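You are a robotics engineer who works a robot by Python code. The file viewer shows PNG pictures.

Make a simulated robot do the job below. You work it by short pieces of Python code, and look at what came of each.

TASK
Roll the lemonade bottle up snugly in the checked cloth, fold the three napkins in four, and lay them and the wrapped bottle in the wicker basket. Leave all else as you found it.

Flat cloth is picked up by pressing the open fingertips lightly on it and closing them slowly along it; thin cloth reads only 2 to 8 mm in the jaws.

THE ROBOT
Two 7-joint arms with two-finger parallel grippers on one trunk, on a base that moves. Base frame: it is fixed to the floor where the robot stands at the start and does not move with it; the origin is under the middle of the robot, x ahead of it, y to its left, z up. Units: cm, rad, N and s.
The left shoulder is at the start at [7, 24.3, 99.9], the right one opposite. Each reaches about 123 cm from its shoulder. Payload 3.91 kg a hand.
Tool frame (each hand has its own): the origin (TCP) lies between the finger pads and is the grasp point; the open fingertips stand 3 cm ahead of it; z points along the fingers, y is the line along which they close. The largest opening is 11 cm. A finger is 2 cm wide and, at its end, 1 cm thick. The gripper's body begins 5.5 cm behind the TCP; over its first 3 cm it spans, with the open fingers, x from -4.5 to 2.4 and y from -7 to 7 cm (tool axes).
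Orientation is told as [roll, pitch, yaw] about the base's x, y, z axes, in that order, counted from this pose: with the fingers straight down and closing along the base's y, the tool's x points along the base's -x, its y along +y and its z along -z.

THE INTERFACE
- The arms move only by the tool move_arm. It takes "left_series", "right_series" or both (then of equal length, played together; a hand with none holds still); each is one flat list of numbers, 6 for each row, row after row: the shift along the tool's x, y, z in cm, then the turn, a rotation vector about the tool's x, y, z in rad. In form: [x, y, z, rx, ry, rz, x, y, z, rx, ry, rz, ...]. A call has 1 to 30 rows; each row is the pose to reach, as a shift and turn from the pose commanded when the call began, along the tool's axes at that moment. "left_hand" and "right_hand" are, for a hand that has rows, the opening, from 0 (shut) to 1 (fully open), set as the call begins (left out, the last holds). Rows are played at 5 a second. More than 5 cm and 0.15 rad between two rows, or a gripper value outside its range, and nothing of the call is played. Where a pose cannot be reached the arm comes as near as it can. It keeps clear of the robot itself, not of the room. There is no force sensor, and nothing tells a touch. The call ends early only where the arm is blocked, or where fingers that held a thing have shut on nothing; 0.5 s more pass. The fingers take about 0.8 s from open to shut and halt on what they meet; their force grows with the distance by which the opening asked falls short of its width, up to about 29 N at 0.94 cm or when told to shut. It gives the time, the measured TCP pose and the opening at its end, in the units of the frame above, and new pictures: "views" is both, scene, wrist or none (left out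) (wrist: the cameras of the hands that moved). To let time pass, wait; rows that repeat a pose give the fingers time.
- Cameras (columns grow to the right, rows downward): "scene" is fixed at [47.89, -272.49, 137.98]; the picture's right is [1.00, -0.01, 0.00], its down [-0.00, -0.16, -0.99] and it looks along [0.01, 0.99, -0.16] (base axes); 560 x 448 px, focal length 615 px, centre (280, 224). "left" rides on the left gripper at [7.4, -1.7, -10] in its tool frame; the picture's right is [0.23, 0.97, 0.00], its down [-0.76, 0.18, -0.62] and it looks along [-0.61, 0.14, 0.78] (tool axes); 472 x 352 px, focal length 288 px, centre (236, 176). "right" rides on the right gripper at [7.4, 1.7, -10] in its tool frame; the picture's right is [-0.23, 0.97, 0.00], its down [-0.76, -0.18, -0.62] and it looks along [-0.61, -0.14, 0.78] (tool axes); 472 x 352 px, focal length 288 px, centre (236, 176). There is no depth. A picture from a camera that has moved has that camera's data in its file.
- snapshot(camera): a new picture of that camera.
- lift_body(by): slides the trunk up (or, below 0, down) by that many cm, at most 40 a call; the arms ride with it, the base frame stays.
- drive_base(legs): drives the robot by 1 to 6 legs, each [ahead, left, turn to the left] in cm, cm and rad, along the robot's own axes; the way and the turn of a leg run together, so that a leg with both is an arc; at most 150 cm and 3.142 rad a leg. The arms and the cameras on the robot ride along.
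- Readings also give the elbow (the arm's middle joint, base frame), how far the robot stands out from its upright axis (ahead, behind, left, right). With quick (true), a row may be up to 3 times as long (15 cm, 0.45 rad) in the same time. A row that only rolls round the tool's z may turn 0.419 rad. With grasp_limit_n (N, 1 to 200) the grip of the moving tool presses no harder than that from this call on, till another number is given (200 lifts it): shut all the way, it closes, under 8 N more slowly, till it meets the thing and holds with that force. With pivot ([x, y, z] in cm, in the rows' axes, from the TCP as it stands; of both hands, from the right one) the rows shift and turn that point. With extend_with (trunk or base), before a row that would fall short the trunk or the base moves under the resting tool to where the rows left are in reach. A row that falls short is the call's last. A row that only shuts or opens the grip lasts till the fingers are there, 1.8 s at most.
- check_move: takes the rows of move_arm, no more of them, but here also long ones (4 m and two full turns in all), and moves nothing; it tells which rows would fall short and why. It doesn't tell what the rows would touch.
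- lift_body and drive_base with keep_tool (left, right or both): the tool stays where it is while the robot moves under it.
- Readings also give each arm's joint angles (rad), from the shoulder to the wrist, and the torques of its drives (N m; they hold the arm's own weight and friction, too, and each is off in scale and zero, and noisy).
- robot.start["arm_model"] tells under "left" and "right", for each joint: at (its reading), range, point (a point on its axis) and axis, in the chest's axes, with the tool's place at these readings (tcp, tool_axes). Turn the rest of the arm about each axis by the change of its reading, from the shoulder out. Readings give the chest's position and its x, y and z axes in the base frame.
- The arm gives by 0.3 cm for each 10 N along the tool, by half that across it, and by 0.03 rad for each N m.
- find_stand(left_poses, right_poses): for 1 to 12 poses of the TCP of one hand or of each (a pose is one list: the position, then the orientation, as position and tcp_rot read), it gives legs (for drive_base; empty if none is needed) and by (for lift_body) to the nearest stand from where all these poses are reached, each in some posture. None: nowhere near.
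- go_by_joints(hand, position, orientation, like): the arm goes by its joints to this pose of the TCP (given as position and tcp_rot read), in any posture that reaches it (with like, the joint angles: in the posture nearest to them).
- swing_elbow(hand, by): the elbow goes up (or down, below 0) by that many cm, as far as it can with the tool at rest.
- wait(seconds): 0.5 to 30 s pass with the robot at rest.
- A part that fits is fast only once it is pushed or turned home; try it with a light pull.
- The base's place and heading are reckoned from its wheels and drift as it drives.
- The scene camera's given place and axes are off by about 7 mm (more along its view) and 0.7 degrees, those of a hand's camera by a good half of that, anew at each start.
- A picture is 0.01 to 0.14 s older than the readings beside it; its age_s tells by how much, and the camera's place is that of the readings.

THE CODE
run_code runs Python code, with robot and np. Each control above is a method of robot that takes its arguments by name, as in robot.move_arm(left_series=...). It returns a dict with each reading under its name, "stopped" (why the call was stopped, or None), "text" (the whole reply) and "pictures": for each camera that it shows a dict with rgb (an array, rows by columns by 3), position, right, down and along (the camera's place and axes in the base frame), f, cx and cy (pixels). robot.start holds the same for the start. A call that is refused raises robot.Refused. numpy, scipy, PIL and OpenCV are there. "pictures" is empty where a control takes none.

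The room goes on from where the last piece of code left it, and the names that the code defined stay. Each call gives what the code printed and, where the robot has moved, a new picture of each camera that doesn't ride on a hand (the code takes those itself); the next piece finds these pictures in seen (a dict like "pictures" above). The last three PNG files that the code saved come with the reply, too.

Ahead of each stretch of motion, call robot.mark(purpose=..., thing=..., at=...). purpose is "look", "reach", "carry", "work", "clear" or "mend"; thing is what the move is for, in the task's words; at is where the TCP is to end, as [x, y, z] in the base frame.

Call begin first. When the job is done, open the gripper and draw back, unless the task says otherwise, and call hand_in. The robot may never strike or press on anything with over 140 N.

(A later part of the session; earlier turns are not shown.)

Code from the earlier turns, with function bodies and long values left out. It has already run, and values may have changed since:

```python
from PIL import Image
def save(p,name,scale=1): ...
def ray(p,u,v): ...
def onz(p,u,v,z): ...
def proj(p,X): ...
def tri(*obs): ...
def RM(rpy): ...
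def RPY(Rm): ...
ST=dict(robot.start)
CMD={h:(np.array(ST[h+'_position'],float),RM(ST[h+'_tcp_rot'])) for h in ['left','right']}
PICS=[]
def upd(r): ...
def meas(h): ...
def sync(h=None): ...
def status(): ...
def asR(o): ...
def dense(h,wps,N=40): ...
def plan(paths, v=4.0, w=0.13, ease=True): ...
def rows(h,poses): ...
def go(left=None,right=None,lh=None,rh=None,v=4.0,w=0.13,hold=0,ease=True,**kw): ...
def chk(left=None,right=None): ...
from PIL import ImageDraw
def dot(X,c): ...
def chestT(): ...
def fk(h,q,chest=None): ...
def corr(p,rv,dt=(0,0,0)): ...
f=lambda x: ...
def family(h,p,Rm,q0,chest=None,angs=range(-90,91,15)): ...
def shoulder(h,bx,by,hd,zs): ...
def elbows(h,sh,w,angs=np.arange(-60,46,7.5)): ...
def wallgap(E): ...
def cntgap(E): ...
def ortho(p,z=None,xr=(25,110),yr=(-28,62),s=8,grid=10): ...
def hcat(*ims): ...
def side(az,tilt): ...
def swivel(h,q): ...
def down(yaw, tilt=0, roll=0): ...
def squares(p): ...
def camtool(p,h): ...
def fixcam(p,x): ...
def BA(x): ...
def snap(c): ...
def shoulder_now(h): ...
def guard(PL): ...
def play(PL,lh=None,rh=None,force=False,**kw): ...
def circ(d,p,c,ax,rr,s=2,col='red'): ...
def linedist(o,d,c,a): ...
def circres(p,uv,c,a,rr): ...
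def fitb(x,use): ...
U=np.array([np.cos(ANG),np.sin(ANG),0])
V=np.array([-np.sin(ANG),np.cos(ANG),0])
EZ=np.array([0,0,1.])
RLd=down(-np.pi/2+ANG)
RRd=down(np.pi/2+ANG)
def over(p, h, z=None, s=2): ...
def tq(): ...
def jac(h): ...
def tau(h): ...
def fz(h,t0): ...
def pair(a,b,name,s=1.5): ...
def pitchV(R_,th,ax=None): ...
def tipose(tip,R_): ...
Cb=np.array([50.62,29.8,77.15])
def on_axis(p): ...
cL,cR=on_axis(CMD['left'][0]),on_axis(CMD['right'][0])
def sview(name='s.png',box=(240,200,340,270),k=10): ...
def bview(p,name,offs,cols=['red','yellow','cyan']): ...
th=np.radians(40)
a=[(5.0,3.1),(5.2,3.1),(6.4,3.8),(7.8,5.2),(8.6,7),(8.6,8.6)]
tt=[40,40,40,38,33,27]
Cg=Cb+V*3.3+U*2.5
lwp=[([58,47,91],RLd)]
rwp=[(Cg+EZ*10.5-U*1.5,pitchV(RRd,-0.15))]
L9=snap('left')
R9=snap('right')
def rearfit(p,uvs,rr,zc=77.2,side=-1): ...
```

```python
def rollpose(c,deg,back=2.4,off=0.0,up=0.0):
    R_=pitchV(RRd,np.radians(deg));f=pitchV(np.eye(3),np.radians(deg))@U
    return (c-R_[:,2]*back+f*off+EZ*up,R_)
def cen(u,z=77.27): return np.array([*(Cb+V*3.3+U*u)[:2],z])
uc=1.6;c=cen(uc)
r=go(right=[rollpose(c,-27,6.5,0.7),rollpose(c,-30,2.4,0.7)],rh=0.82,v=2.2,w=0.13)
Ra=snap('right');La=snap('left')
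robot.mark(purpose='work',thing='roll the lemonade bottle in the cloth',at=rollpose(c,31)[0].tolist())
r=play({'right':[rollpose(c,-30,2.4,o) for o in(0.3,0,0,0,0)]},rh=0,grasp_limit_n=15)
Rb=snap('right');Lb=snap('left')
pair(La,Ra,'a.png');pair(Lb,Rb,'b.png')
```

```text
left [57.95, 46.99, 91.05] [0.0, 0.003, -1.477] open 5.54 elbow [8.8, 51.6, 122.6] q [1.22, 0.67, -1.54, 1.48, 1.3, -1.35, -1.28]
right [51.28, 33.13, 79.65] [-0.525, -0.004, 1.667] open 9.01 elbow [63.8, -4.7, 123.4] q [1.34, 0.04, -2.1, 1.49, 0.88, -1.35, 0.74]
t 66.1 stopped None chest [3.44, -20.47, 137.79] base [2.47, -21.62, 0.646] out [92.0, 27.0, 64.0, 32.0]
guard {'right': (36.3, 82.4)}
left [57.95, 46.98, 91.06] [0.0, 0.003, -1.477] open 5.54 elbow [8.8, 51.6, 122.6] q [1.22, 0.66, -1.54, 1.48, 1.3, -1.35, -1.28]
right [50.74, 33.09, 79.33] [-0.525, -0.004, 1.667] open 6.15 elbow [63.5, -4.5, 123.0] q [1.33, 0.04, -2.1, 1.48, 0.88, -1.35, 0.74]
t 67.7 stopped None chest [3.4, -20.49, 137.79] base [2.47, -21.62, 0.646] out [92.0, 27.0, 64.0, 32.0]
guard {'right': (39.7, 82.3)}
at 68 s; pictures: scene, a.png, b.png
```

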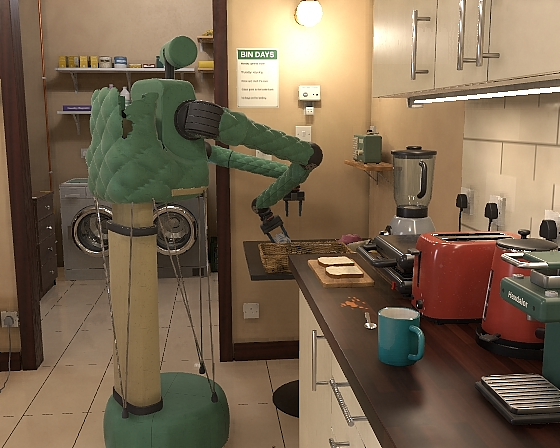

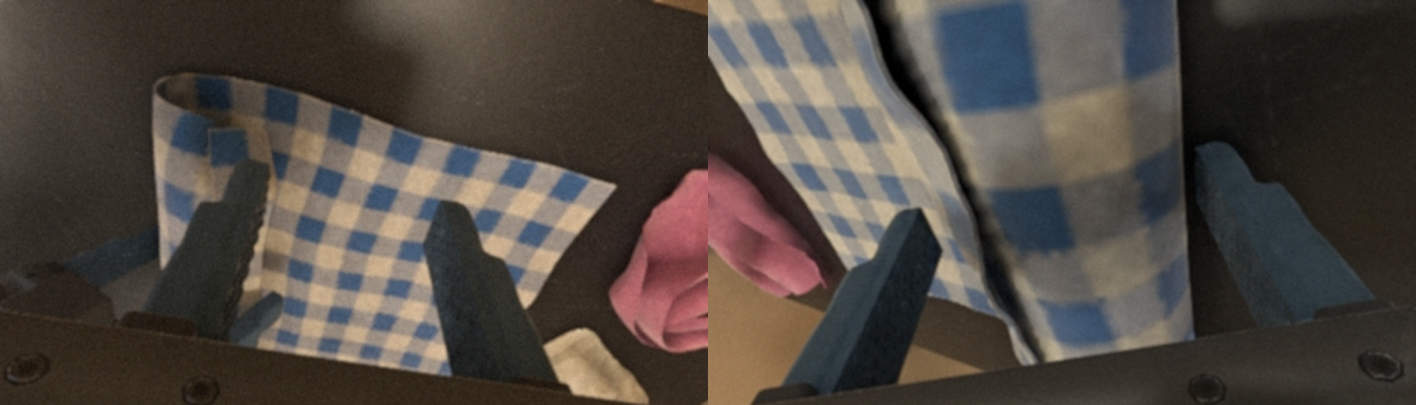

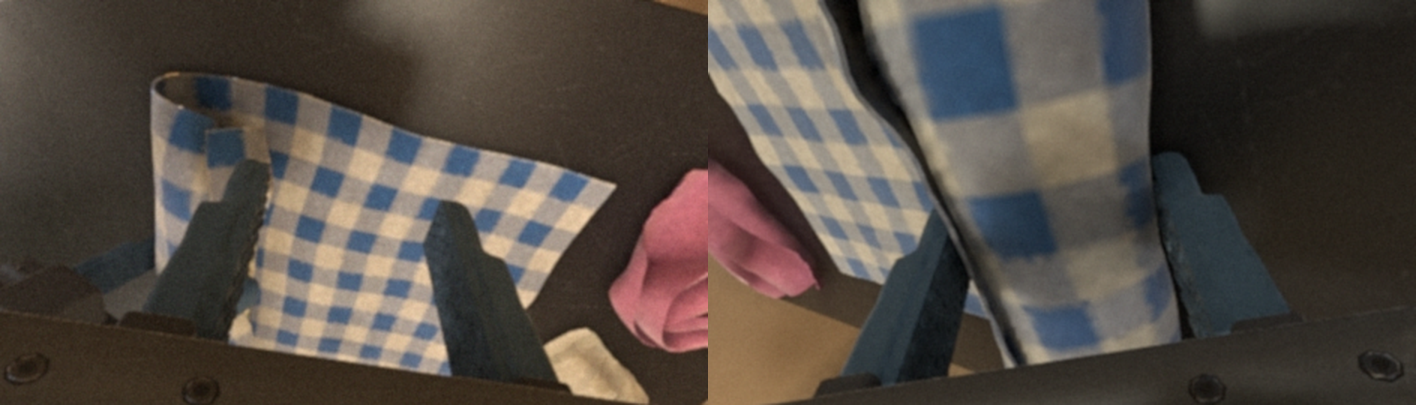

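```python
def turn(u0,u1,a0=-30,a1=31,z=77.27,n=9,back=2.4):
    wt=np.ones(n);wt[0]=.6;wt[-1]=.55;ss=np.cumsum(wt)/wt.sum()
    return play({'right':[rollpose(cen(u0+(u1-u0)*s,z),a0+(a1-a0)*s,back) for s in ss]},verbose=False)
r=turn(1.6,2.2);uc=2.2;status()
Ra=snap('right');La=snap('left');save(La,'l.png',2);save(Ra,'r.png',2)
```

```text
left [57.96, 46.99, 91.06] [0.0, 0.003, -1.477] open 5.54 elbow [8.7, 51.6, 122.6] q [1.22, 0.67, -1.54, 1.48, 1.3, -1.35, -1.28]
right [53.8, 33.39, 79.26] [0.543, -0.004, 1.668] open 6.17 elbow [65.4, -13.2, 114.4] q [1.13, 0.2, -1.68, 1.17, 1.79, -1.25, -0.16]
t 70.3 stopped None chest [3.55, -20.52, 137.79] base [2.47, -21.62, 0.646] out [92.0, 27.0, 64.0, 40.0]
at 70 s; pictures: scene, l.png, r.png
```

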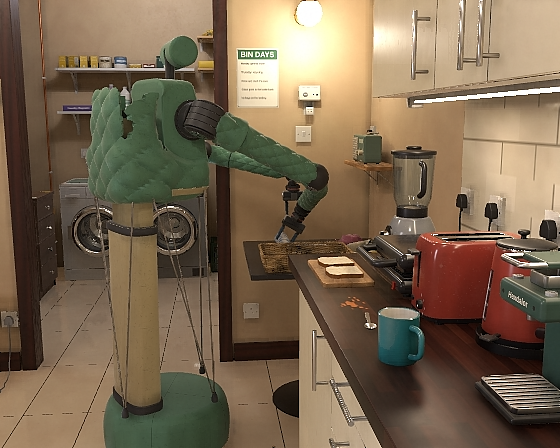

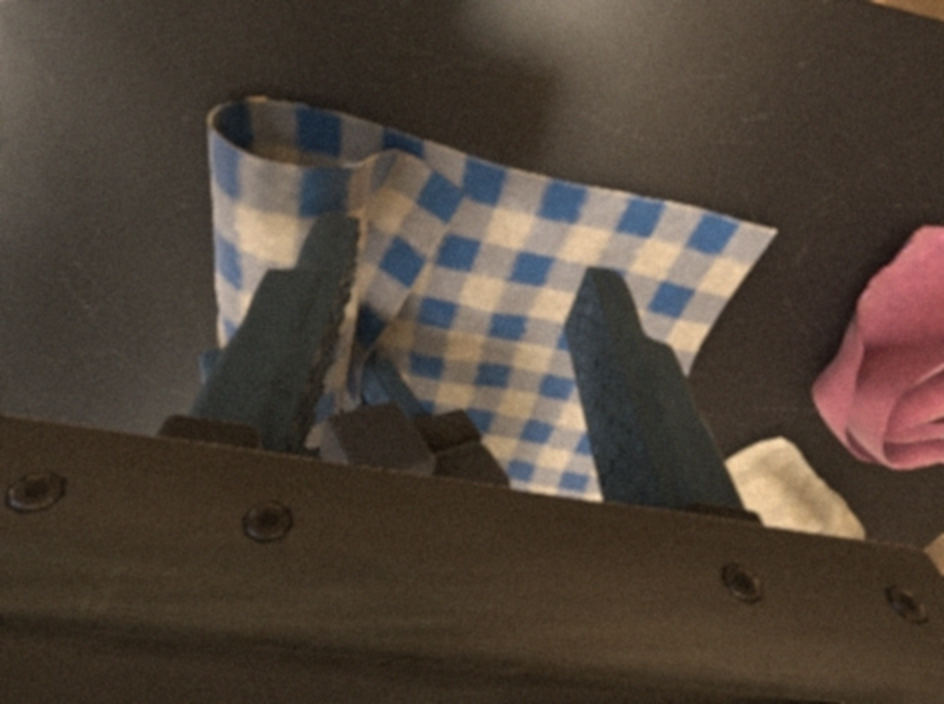

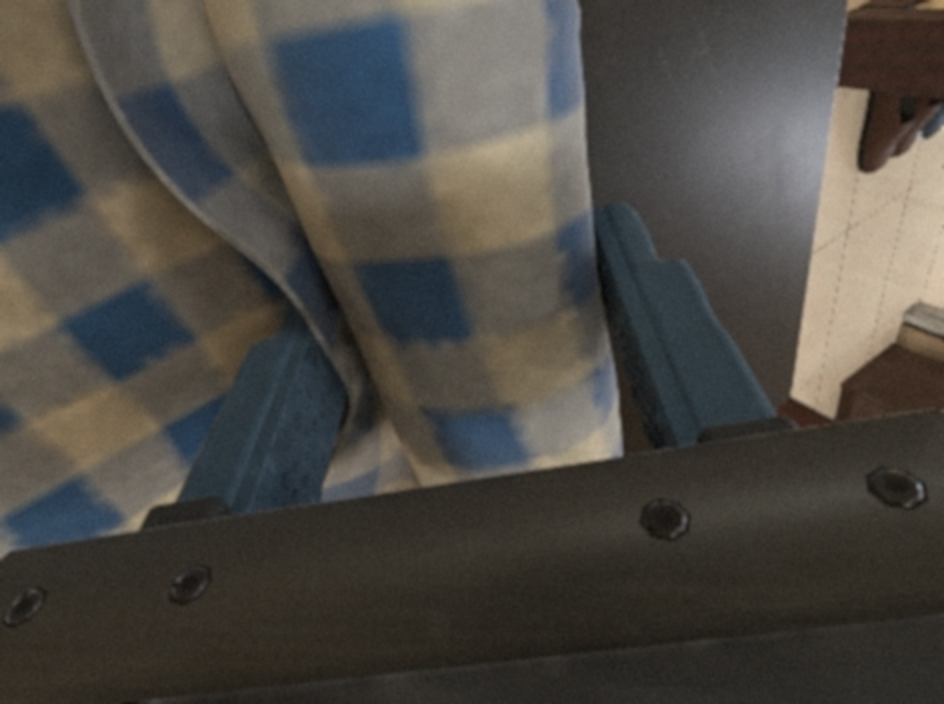

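```python
def regrip(u,a1=31,a0=-30,op=0.73,z=77.27,n=8,back=2.4,force=15):
    c=cen(u,z);wt=np.ones(n);wt[0]=.5;wt[-1]=.6;ss=np.cumsum(wt)/wt.sum()
    ps=[rollpose(c,a1+(a0-a1)*s,back+0.35*min(1,4*(1-s)+0.0)) for s in ss]
    r=play({'right':ps},rh=op,verbose=False)
    if ST['stopped']: return r
    r=play({'right':[rollpose(c,a0,back)]*3},rh=0,grasp_limit_n=force,verbose=False)
    print('grip',ST['right_opening'],ST['stopped']);return r
r=regrip(uc)
Rb=snap('right');Lb=snap('left');pair(Lb,Rb,'b.png')
if not ST['stopped']:
    r=turn(uc,uc+0.8);uc+=0.8;status()
Ra=snap('right');La=snap('left');pair(La,Ra,'a.png')
```

```text
grip 6.11 None
left [57.97, 46.98, 91.05] [0.0, 0.003, -1.477] open 5.54 elbow [8.7, 51.6, 122.6] q [1.22, 0.67, -1.54, 1.48, 1.3, -1.35, -1.28]
right [54.59, 33.46, 79.36] [0.541, -0.003, 1.668] open 6.13 elbow [65.6, -13.1, 114.7] q [1.13, 0.19, -1.69, 1.15, 1.81, -1.25, -0.17]
t 76.1 stopped None chest [3.56, -20.54, 137.73] base [2.47, -21.62, 0.646] out [92.0, 27.0, 64.0, 40.0]
at 76 s; pictures: scene, b.png, a.png
```

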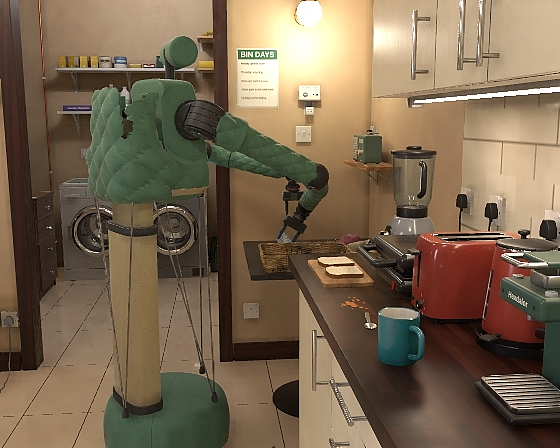

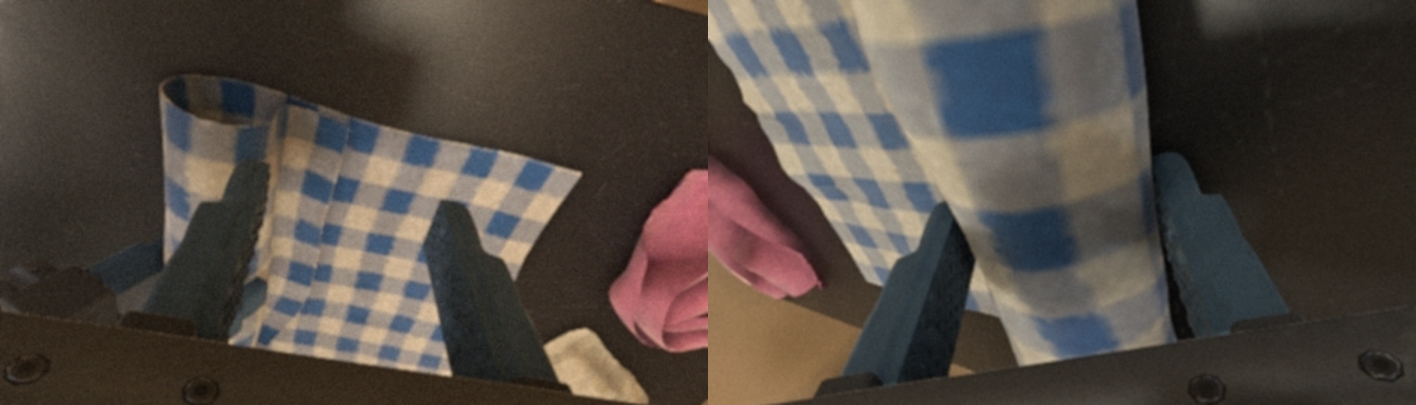

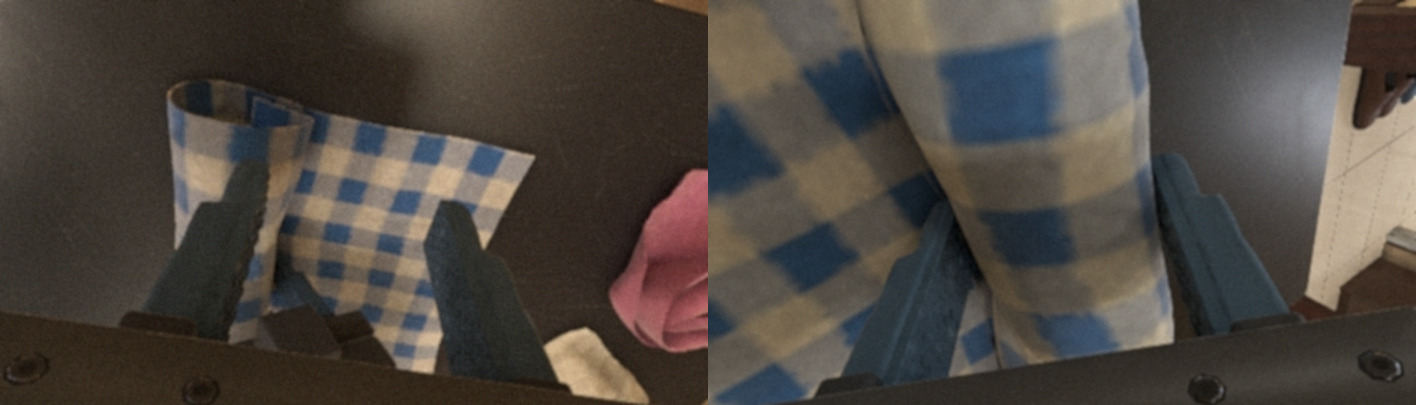

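```python
ims=[]
for du in(0.0,-1.2):
    r=regrip(uc,z=77.33)
    if ST['stopped']: break
    r=turn(uc,uc+du,z=77.33);uc+=du
    if ST['stopped']: break
    Ra=snap('right');La=snap('left');pair(La,Ra,'a.png' if du==0 else 'b.png')
status();print(uc)
```

```text
grip 6.11 None
grip 6.11 None
left [57.98, 46.99, 91.03] [0.0, 0.003, -1.477] open 5.54 elbow [8.7, 51.6, 122.6] q [1.22, 0.67, -1.54, 1.48, 1.3, -1.35, -1.28]
right [53.46, 33.25, 79.37] [0.539, -0.005, 1.667] open 6.15 elbow [65.8, -13.0, 115.4] q [1.15, 0.2, -1.72, 1.18, 1.82, -1.22, -0.15]
t 89.0 stopped None chest [3.57, -20.54, 137.8] base [2.47, -21.62, 0.646] out [92.0, 27.0, 64.0, 40.0]
1.8
at 89 s; pictures: scene, a.png, b.png
```

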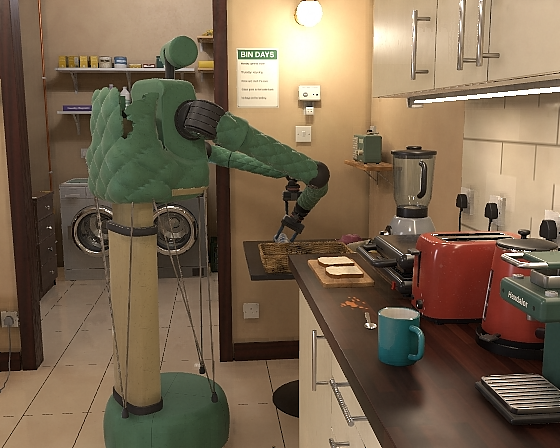

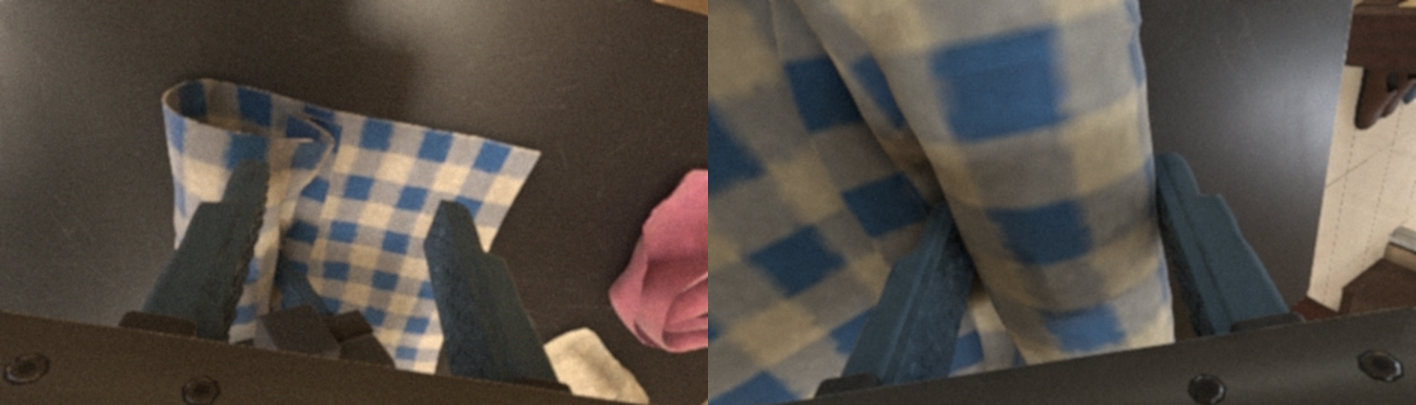

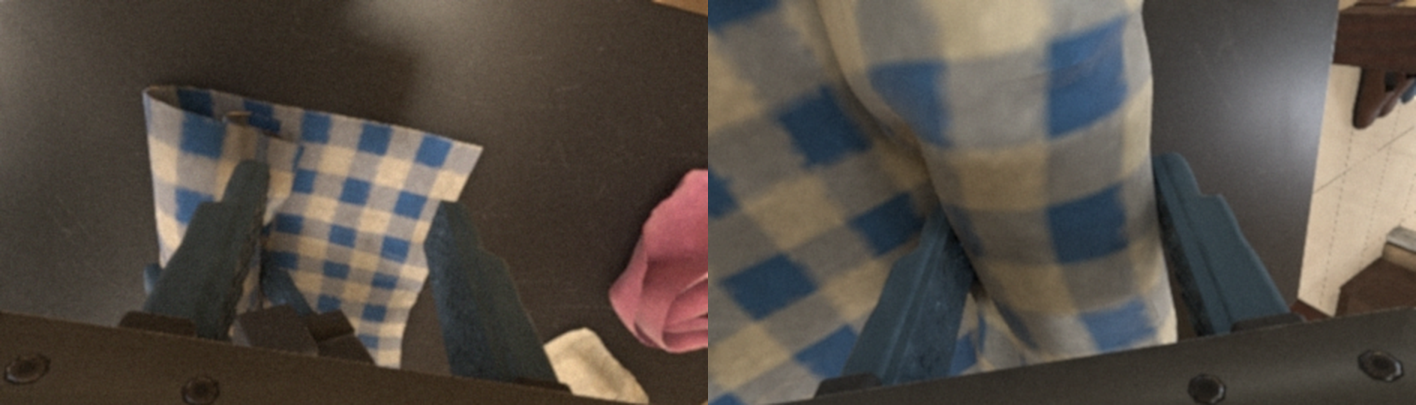

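```python
Ls=[p for c_,p in PICS if c_=='left'][-8:]
ims=[ortho(p,xr=(42,82),yr=(22,52),s=11,grid=5) for p in Ls[-4:]]
hcat(*ims).save('a.png');save(La,'l.png',2);save(Ra,'r.png',2)
```

```text
at 89 s; pictures: a.png, l.png, r.png
```

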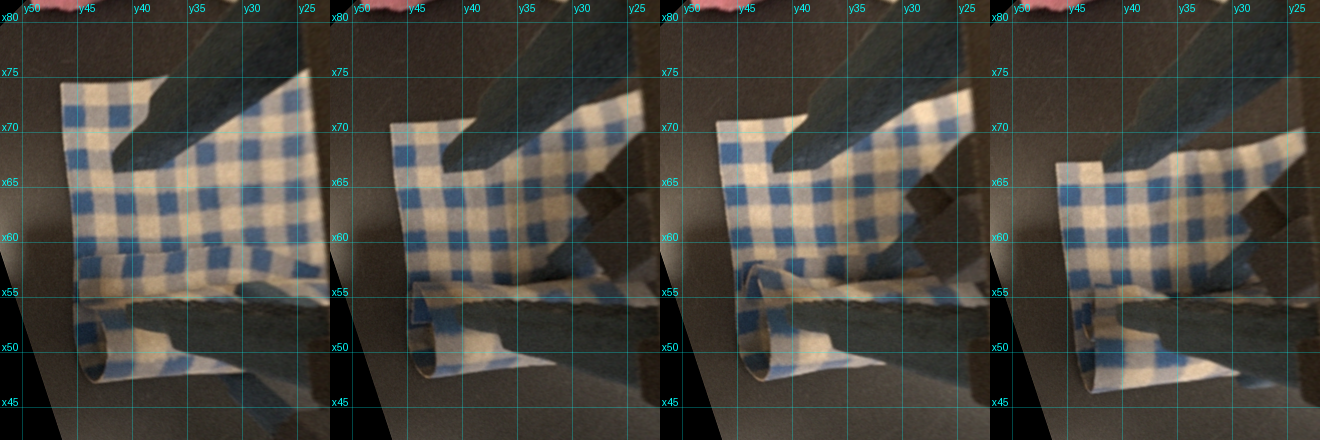

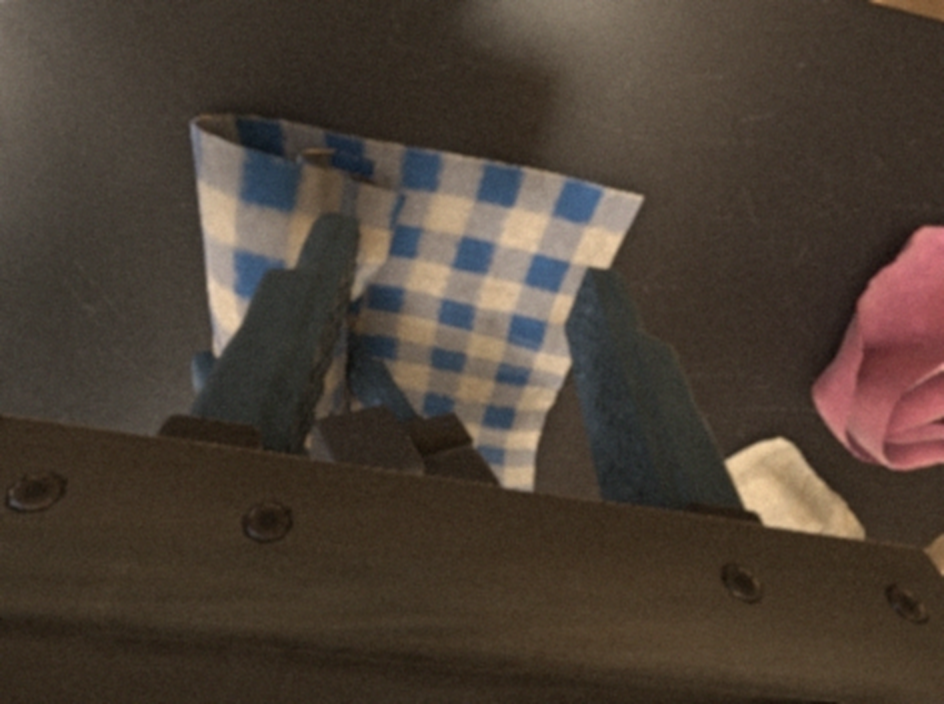

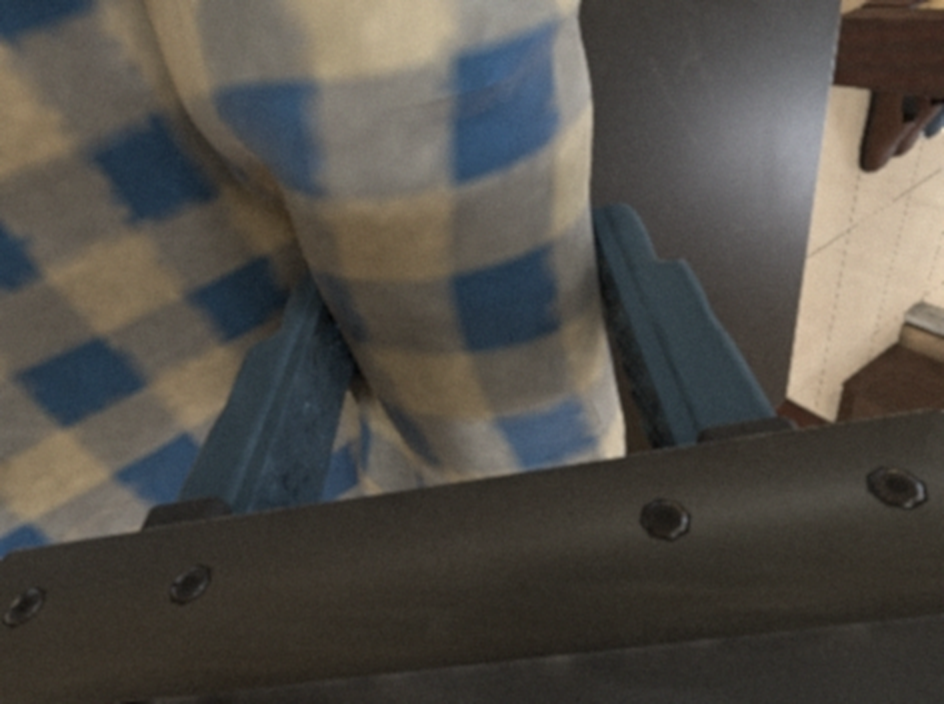

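```python
def regrip(u,a1=31,a0=-30,op=0.76,z=77.33,back=2.4,force=15,look=False):
    c=cen(u,z)
    seq=[(0.03,0.9),(0.12,1.9),(0.26,2.6),(0.41,2.9),(0.56,2.9),(0.71,2.6),(0.85,1.9),(0.96,0.9),(1,0)]
    ps=[rollpose(c,a1+(a0-a1)*s,back+b) for s,b in seq]
    r=play({'right':ps},rh=op,verbose=False)
    if ST['stopped']: return r
    global Lb,Rb
    Rb=snap('right');Lb=snap('left')
    r=play({'right':[rollpose(c,a0,back)]*3},rh=0,grasp_limit_n=force,verbose=False)
    print('grip',ST['right_opening'],ST['stopped']);return r
r=regrip(uc);pair(Lb,Rb,'b.png')
if not ST['stopped']:
    r=turn(uc,uc-1.0,z=77.33);uc-=1.0;status()
Ra=snap('right');La=snap('left');pair(La,Ra,'a.png')
hcat(*[ortho(p,xr=(42,82),yr=(22,52),s=11,grid=5) for p in (Lb,La)]).save('c.png')
```

```text
Traceback (most recent call last):
  File "code44", line 11, in <module>
    r=regrip(uc);pair(Lb,Rb,'b.png')
  File "code44", line 5, in regrip
    r=play({'right':ps},rh=op,verbose=False)
  File "code21", line 20, in play
    r=_play(PL,lh,rh,**kw)
  File "code3", line 72, in play
    r=robot.move_arm(**a);upd(r)
Refused: row 4 steps farther than a row can; nothing moved
at 89 s; pictures: scene
```

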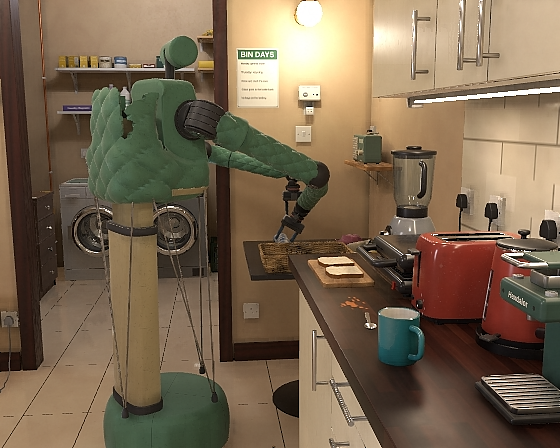

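```python
def regrip(u,a1=31,a0=-30,op=0.76,z=77.33,back=2.4,force=15):
    c=cen(u,z)
    seq=[(0.04,0.9),(0.15,1.9),(0.28,2.6),(0.41,2.9),(0.54,2.9),(0.67,2.6),(0.80,2.0),(0.92,1.0),(1,0)]
    ps=[rollpose(c,a1+(a0-a1)*s,back+b) for s,b in seq]
    r=play({'right':ps},rh=op,verbose=False)
    if ST['stopped']: return r
    global Lb,Rb
    Rb=snap('right');Lb=snap('left')
    r=play({'right':[rollpose(c,a0,back)]*3},rh=0,grasp_limit_n=force,verbose=False)
    print('grip',ST['right_opening'],ST['stopped']);return r
r=regrip(uc);pair(Lb,Rb,'b.png')
if not ST['stopped']:
    r=turn(uc,uc-1.0,z=77.33);uc-=1.0;status()
Ra=snap('right');La=snap('left');pair(La,Ra,'a.png')
hcat(*[ortho(p,xr=(42,82),yr=(22,52),s=11,grid=5) for p in (Lb,La)]).save('c.png')
```

```text
grip 6.13 None
left [57.96, 46.98, 91.05] [0.0, 0.003, -1.477] open 5.54 elbow [8.7, 51.6, 122.6] q [1.22, 0.67, -1.54, 1.48, 1.3, -1.35, -1.28]
right [52.54, 33.33, 79.13] [0.539, -0.004, 1.667] open 6.13 elbow [65.8, -12.6, 115.8] q [1.16, 0.19, -1.75, 1.19, 1.84, -1.2, -0.14]
t 96.5 stopped None chest [3.54, -20.51, 137.83] base [2.47, -21.62, 0.646] out [92.0, 27.0, 64.0, 40.0]
at 97 s; pictures: scene, b.png, a.png, c.png
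```

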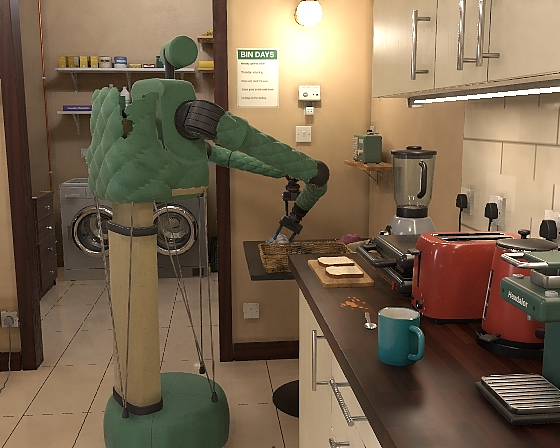

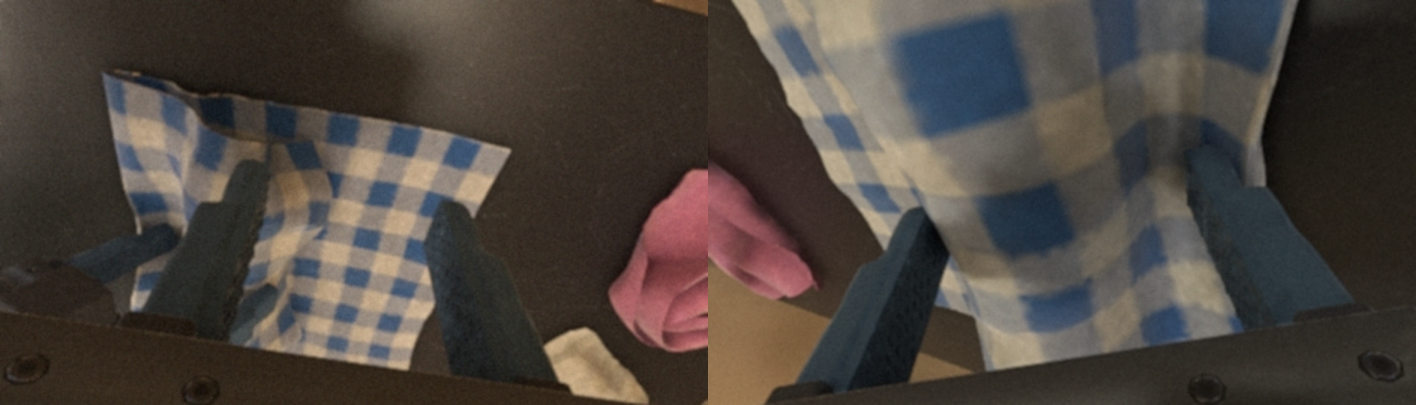

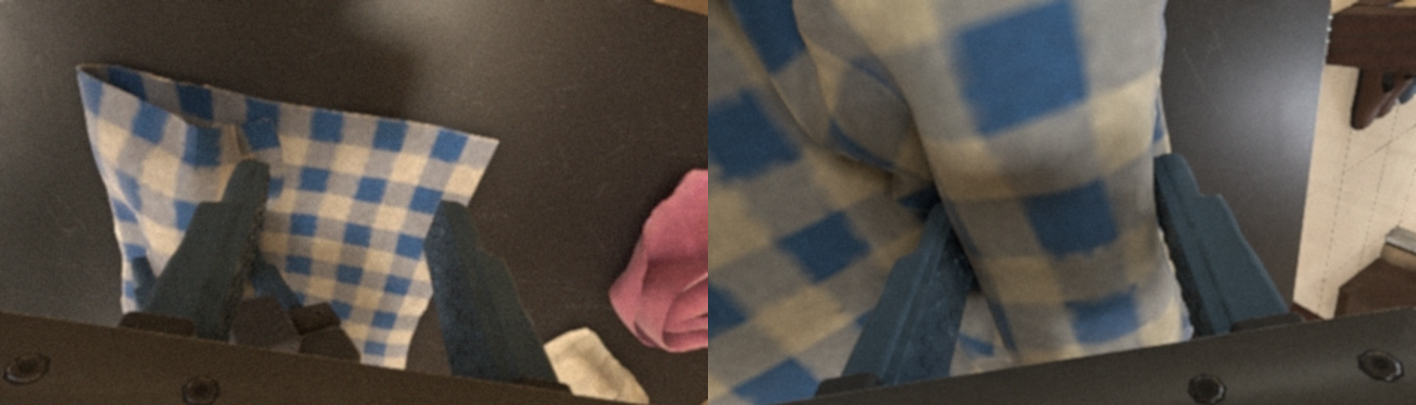

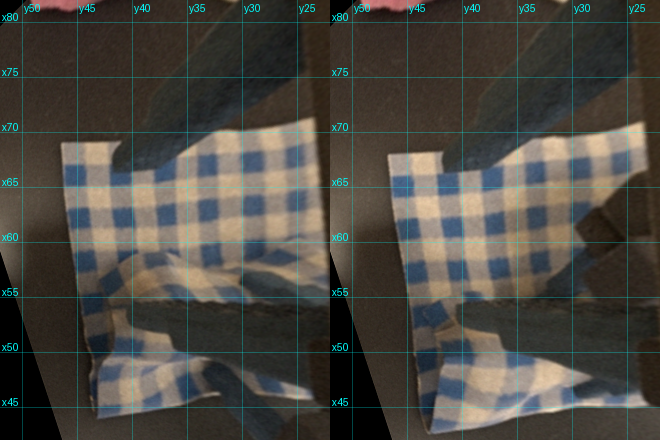

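```python
robot.mark(purpose='mend',thing='take the slack out of the checked cloth',at=rollpose(cen(-8.0),30)[0].tolist())
seq=[(uc,0.7),(uc-0.6,1.4),(uc-2,1.6),(uc-3.6,1.6),(uc-5.2,1.5),(uc-6.7,1.2),(uc-8.0,0.8),(-8.0,0.35),(-8.4,0.0)]
r=play({'right':[rollpose(cen(u,77.3+h),31) for u,h in seq],'left':[(np.array([58,47,91.])-U*4*s,RLd) for s in np.linspace(0.1,1,9)]},lh=1.0);uc=-8.4
Ra=snap('right');La=snap('left');save(La,'l.png',2);save(Ra,'r.png',2)
ortho(La,xr=(32,76),yr=(20,52),s=18,grid=5).save('c.png')
```

```text
left [54.12, 46.61, 90.99] [0.0, 0.0, -1.477] open 10.96 elbow [5.2, 52.49, 122.5] q [1.2, 0.73, -1.54, 1.57, 1.29, -1.35, -1.26]
right [43.26, 32.56, 79.71] [0.56, 0.0, 1.672] open 6.11 elbow [65.1, -11.9, 115.2] q [1.15, 0.17, -1.78, 1.33, 1.81, -1.14, 0.01]
t 99.8 stopped None chest [3.31, -20.67, 137.71] base [2.47, -21.62, 0.646] out [89.0, 27.0, 66.0, 38.0]
guard {'right': (31.9, 90.6), 'left': (2.8, 82.6)}
at 100 s; pictures: scene, l.png, r.png, c.png
```

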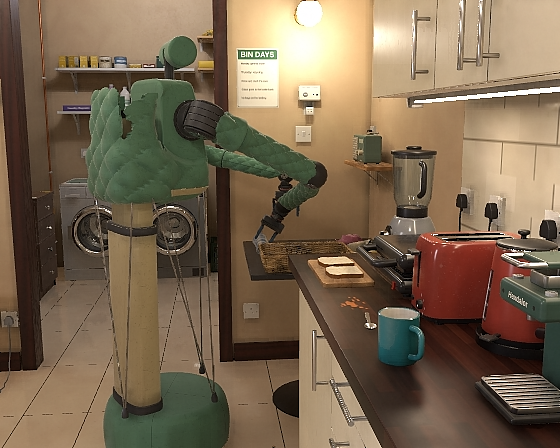

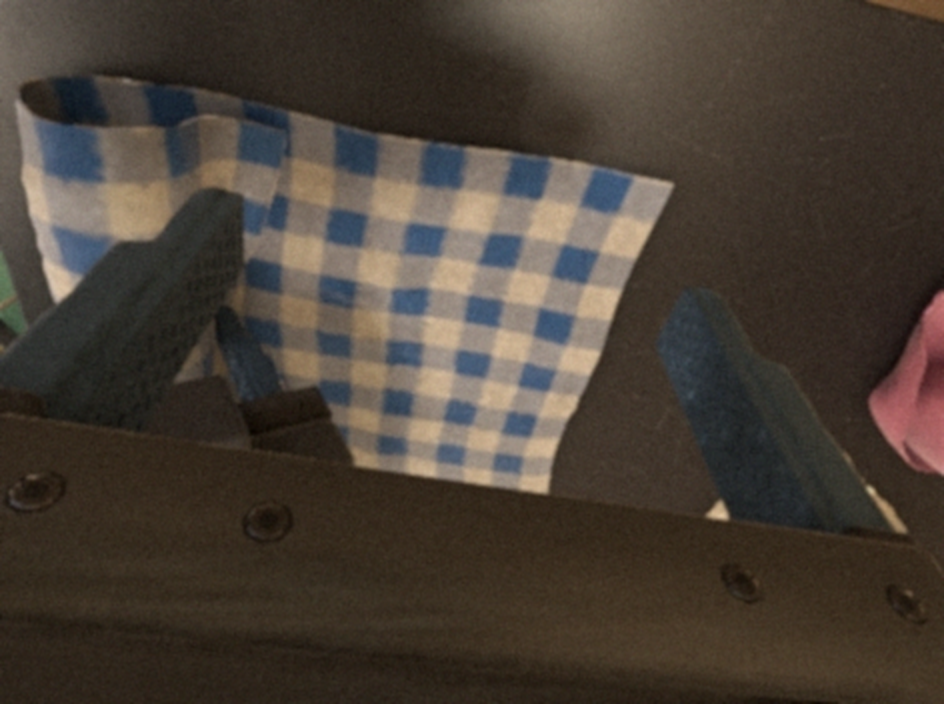

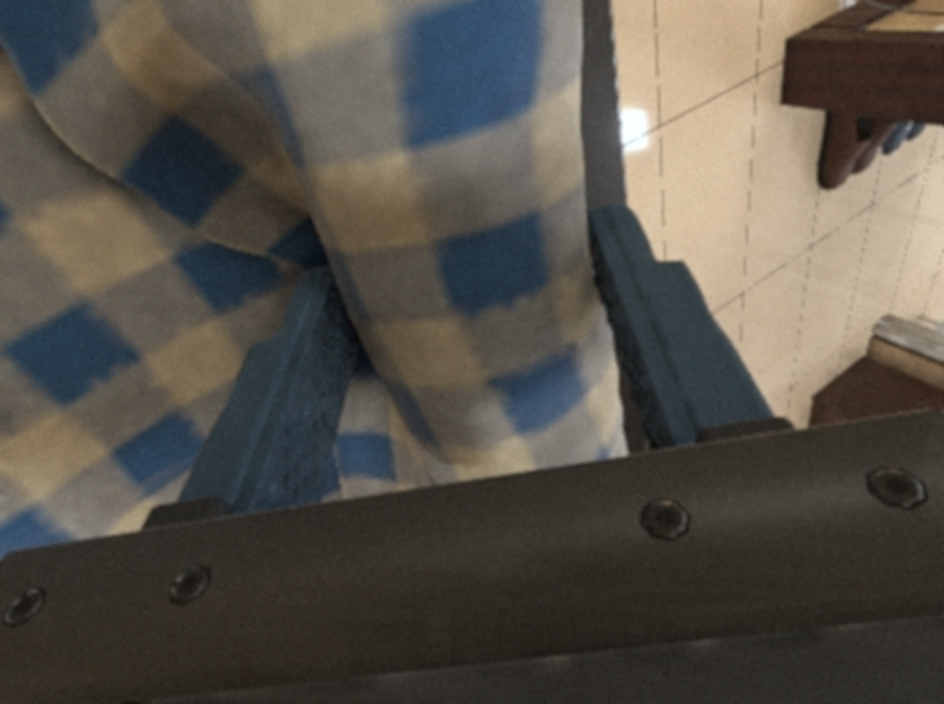

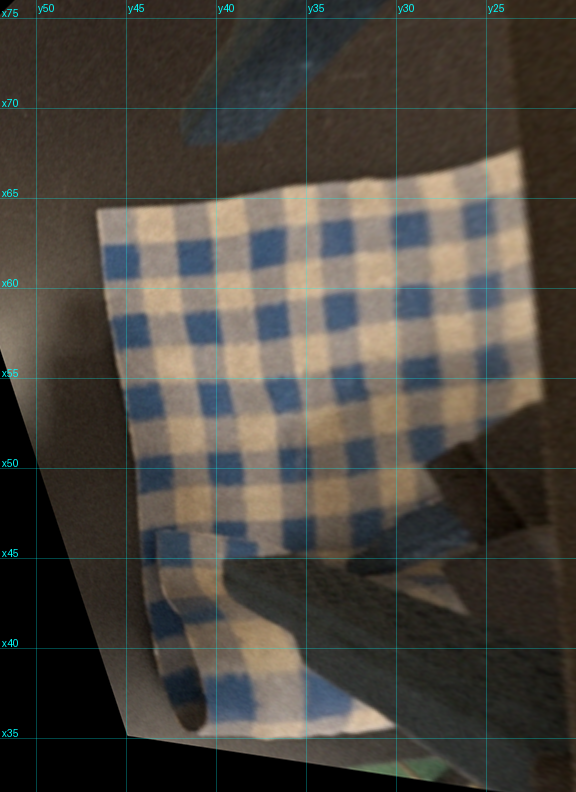

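```python
robot.mark(purpose='work',thing='roll the lemonade bottle in the cloth',at=rollpose(cen(uc+3),31)[0].tolist())
t0=ST['time_s']
r=play({'right':[CMD['right']]},rh=0.73,grasp_limit_n=200);print(ST['time_s']-t0)
Rb=snap('right');Lb=snap('left');pair(La,Ra,'a.png');pair(Lb,Rb,'b.png')
```

```text
left [54.14, 46.63, 90.98] [0.0, 0.0, -1.477] open 10.96 elbow [5.2, 52.6, 122.6] q [1.2, 0.73, -1.54, 1.57, 1.28, -1.35, -1.26]
right [43.28, 32.51, 79.25] [0.543, 0.002, 1.665] open 7.98 elbow [65.2, -11.9, 115.2] q [1.16, 0.17, -1.79, 1.34, 1.79, -1.12, 0.03]
t 100.6 stopped None chest [3.42, -20.54, 137.69] base [2.47, -21.62, 0.646] out [89.0, 27.0, 67.0, 38.0]
guard {'right': (31.6, 86.8)}
0.7999999999999972
at 101 s; pictures: scene, a.png, b.png
```

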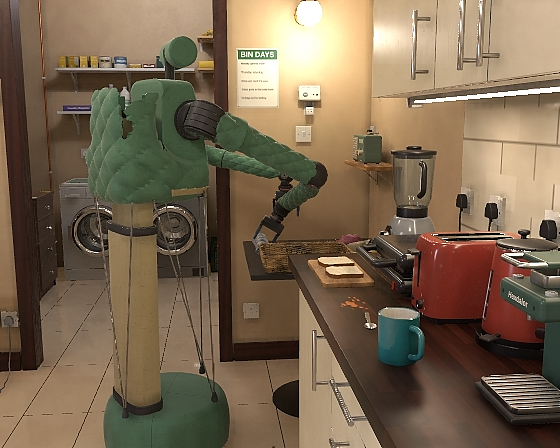

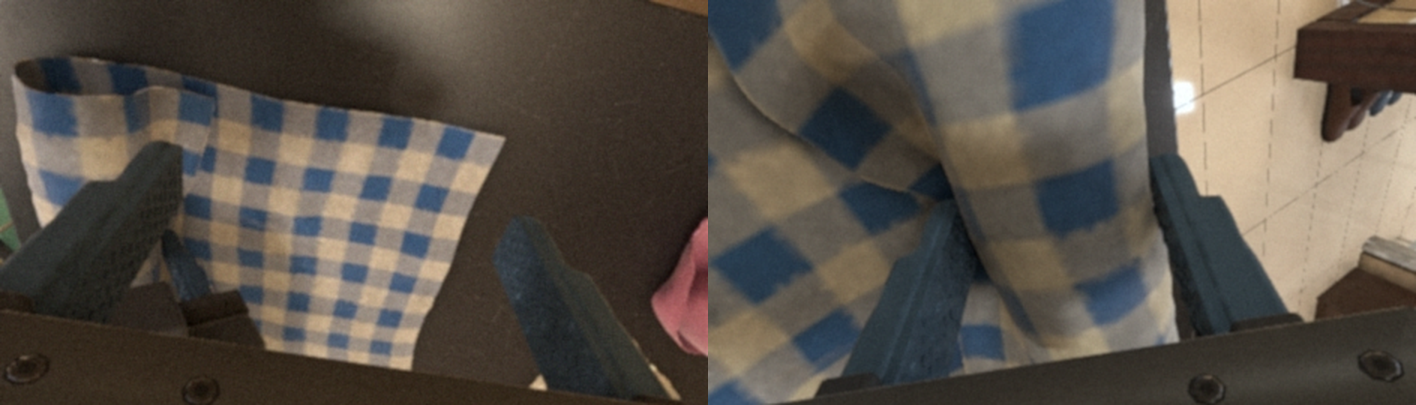

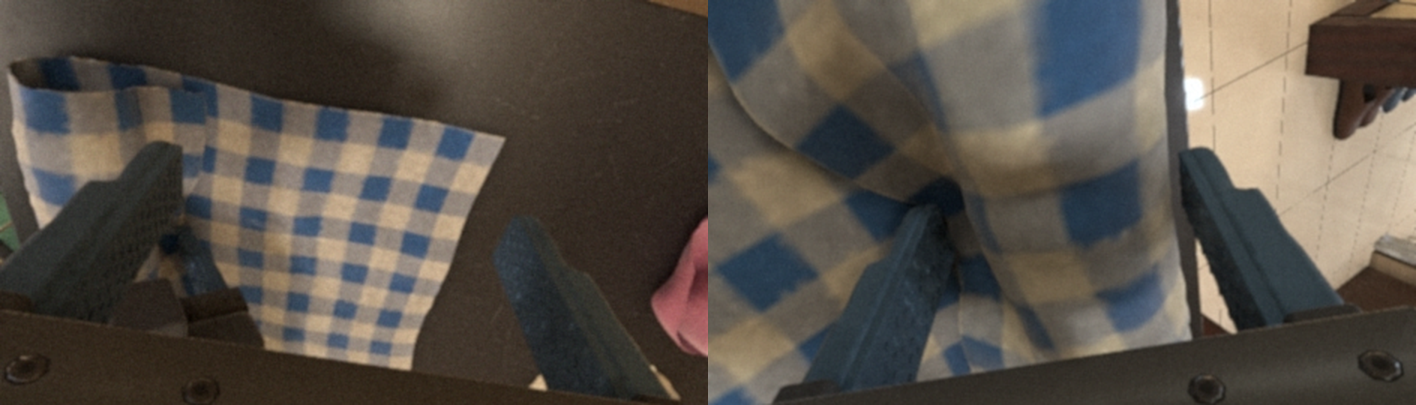

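```python
def sweep(u,a1=31,a0=-30,z=77.3,n=8,back=2.4,op=None):
    c=cen(u,z);wt=np.ones(n);wt[0]=.7;wt[-1]=.7;ss=np.cumsum(wt)/wt.sum()
    return play({'right':[rollpose(c,a1+(a0-a1)*s,back+0.4*min(1,4*(1-s))) for s in ss]},rh=op,verbose=False)
r=sweep(uc)
Rb=snap('right');Lb=snap('left');pair(Lb,Rb,'b.png');status()
```

```text
left [54.11, 46.63, 90.98] [0.0, 0.0, -1.477] open 10.96 elbow [5.3, 52.5, 122.6] q [1.2, 0.73, -1.54, 1.57, 1.28, -1.35, -1.26]
right [40.75, 32.14, 79.3] [-0.525, -0.002, 1.665] open 8.02 elbow [59.3, 1.1, 125.4] q [1.38, -0.1, -2.2, 1.56, 0.96, -1.37, 0.93]
t 103.3 stopped None chest [3.31, -20.42, 137.77] base [2.47, -21.62, 0.646] out [89.0, 27.0, 67.0, 31.0]
at 103 s; pictures: scene, b.png
```

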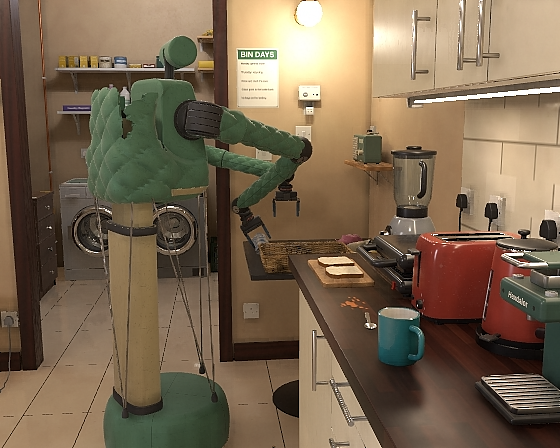

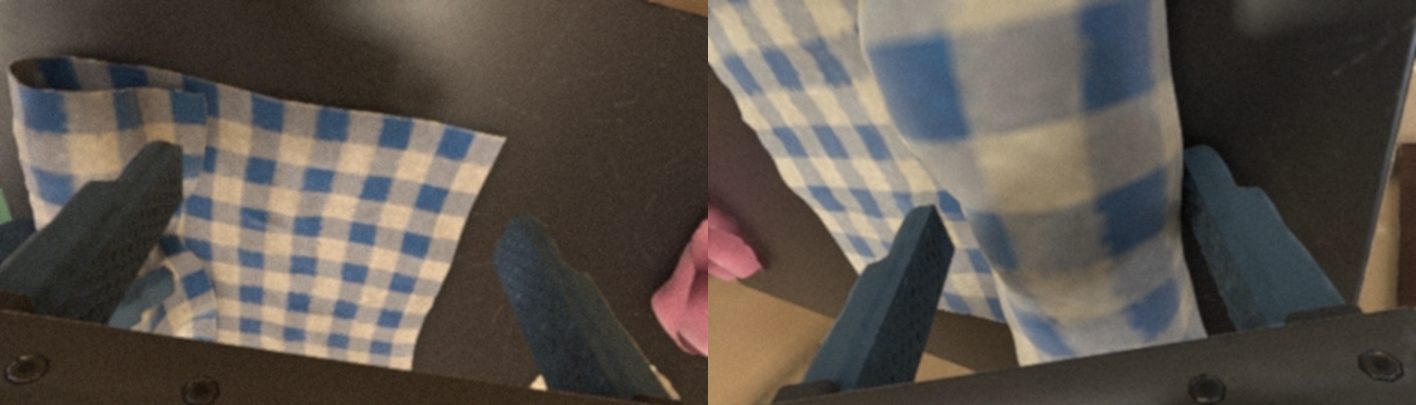

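```python
def stroke(du,z=77.3,first=False,a1=31,a0=-30,prev=31,op=0.74):
    global uc
    if not first:
        r=play({'right':[CMD['right']]},rh=op,grasp_limit_n=200,verbose=False)
        if ST['right_opening']<7.6 or ST['stopped']: print('not open',ST['right_opening'],ST['stopped']);return False
        r=sweep(uc,a1=prev,a0=a0,z=z)
        if ST['stopped']: return False
    r=play({'right':[rollpose(cen(uc,z),a0)]},rh=0,grasp_limit_n=15,verbose=False);g=ST['right_opening']
    if ST['stopped']: return False
    r=turn(uc,uc+du,a0=a0,a1=a1,z=z);uc+=du
    print('grip',g,ST['right_opening'],'uc',round(uc,1),'dz',round(ST['right_position'][2]-CMD['right'][0][2],2),'t',ST['time_s'],ST['stopped'])
    return ST['stopped'] is None
uc=-8.6
ok=stroke(3.2,first=True);Ra=snap('right');La=snap('left');pair(La,Ra,'a.png')
if ok: ok=stroke(3.0);Rb=snap('right');Lb=snap('left');pair(Lb,Rb,'b.png')
hcat(*[ortho(p,xr=(32,72),yr=(20,50),s=14,grid=5) for p in (La,Lb)]).save('c.png')
```

```text
grip 6.15 6.13 uc -5.4 dz -0.06 t 106.9 None
grip 6.11 6.13 uc -2.4 dz 0.02 t 113.8 None
at 114 s; pictures: scene, a.png, b.png, c.png
```

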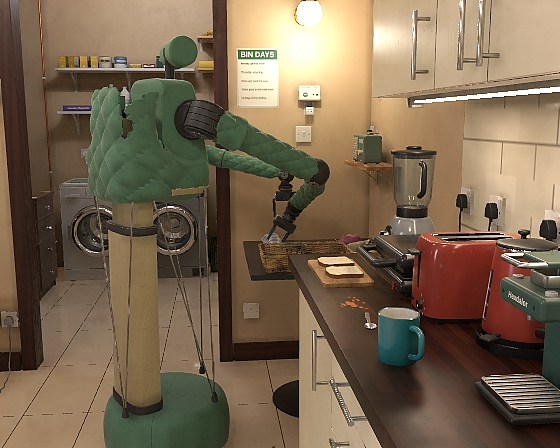

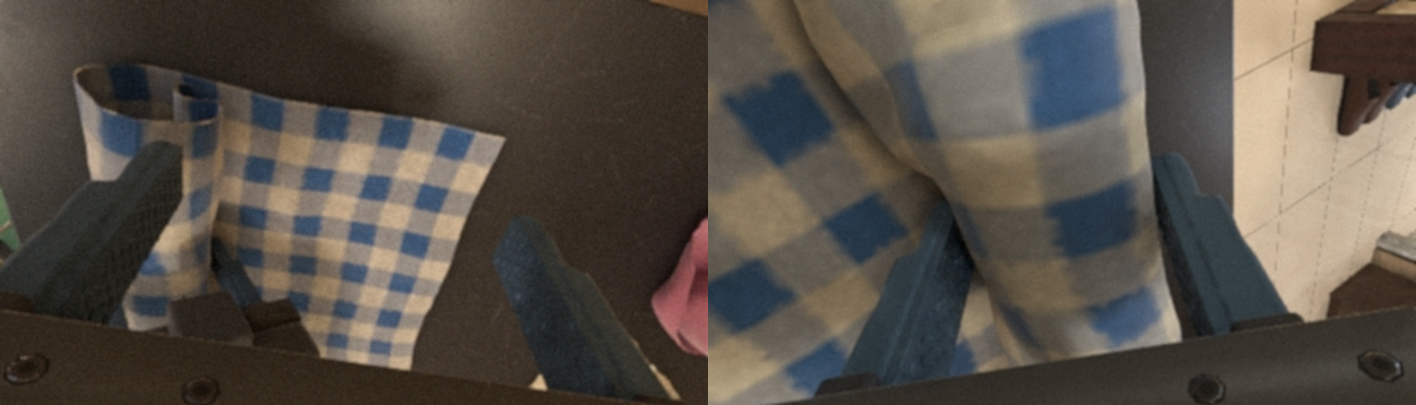

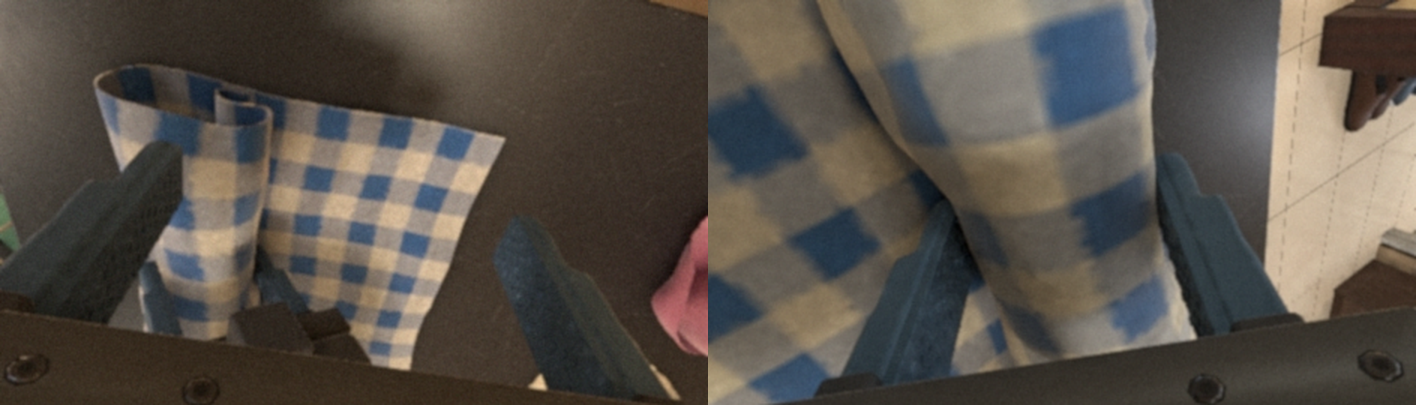

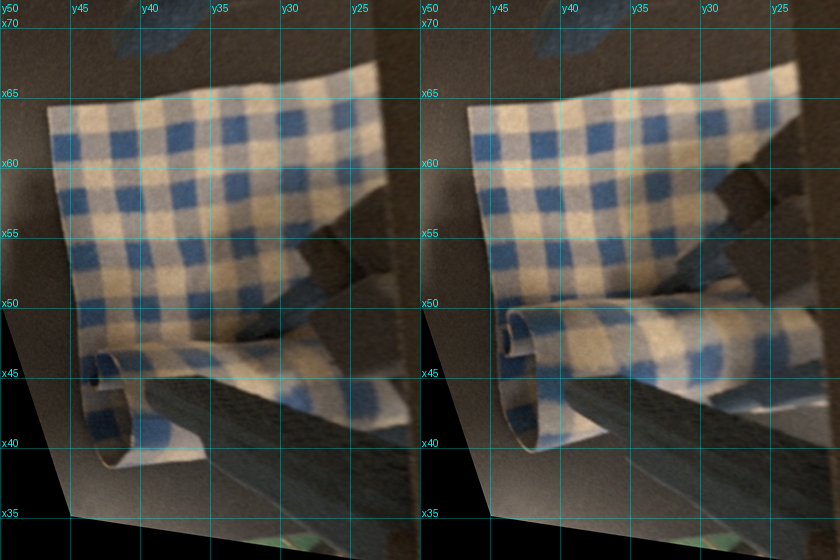

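```python
def rview(p,s=3,box=(0,0,472,270),ts=(10.5,5,-1.5),rr=3.2,c=None,col='red'):
    im=Image.fromarray(p['rgb']).resize((472*s,352*s),Image.LANCZOS);d=ImageDraw.Draw(im)
    for t in ts: circ(d,p,(cen(uc)-V*3.3 if c is None else c)+V*t,V,rr,s=s,col=col)
    return im.crop([x*s for x in box])
hcat(rview(La,4,(20,20,200,250),c=cen(-5.4)-V*3.3),rview(Lb,4,(30,20,210,250))).save('a.png');rview(Rb).save('b.png');sview(box=(245,215,305,257),k=16)
```

```text
at 114 s; pictures: a.png, b.png, s.png
```

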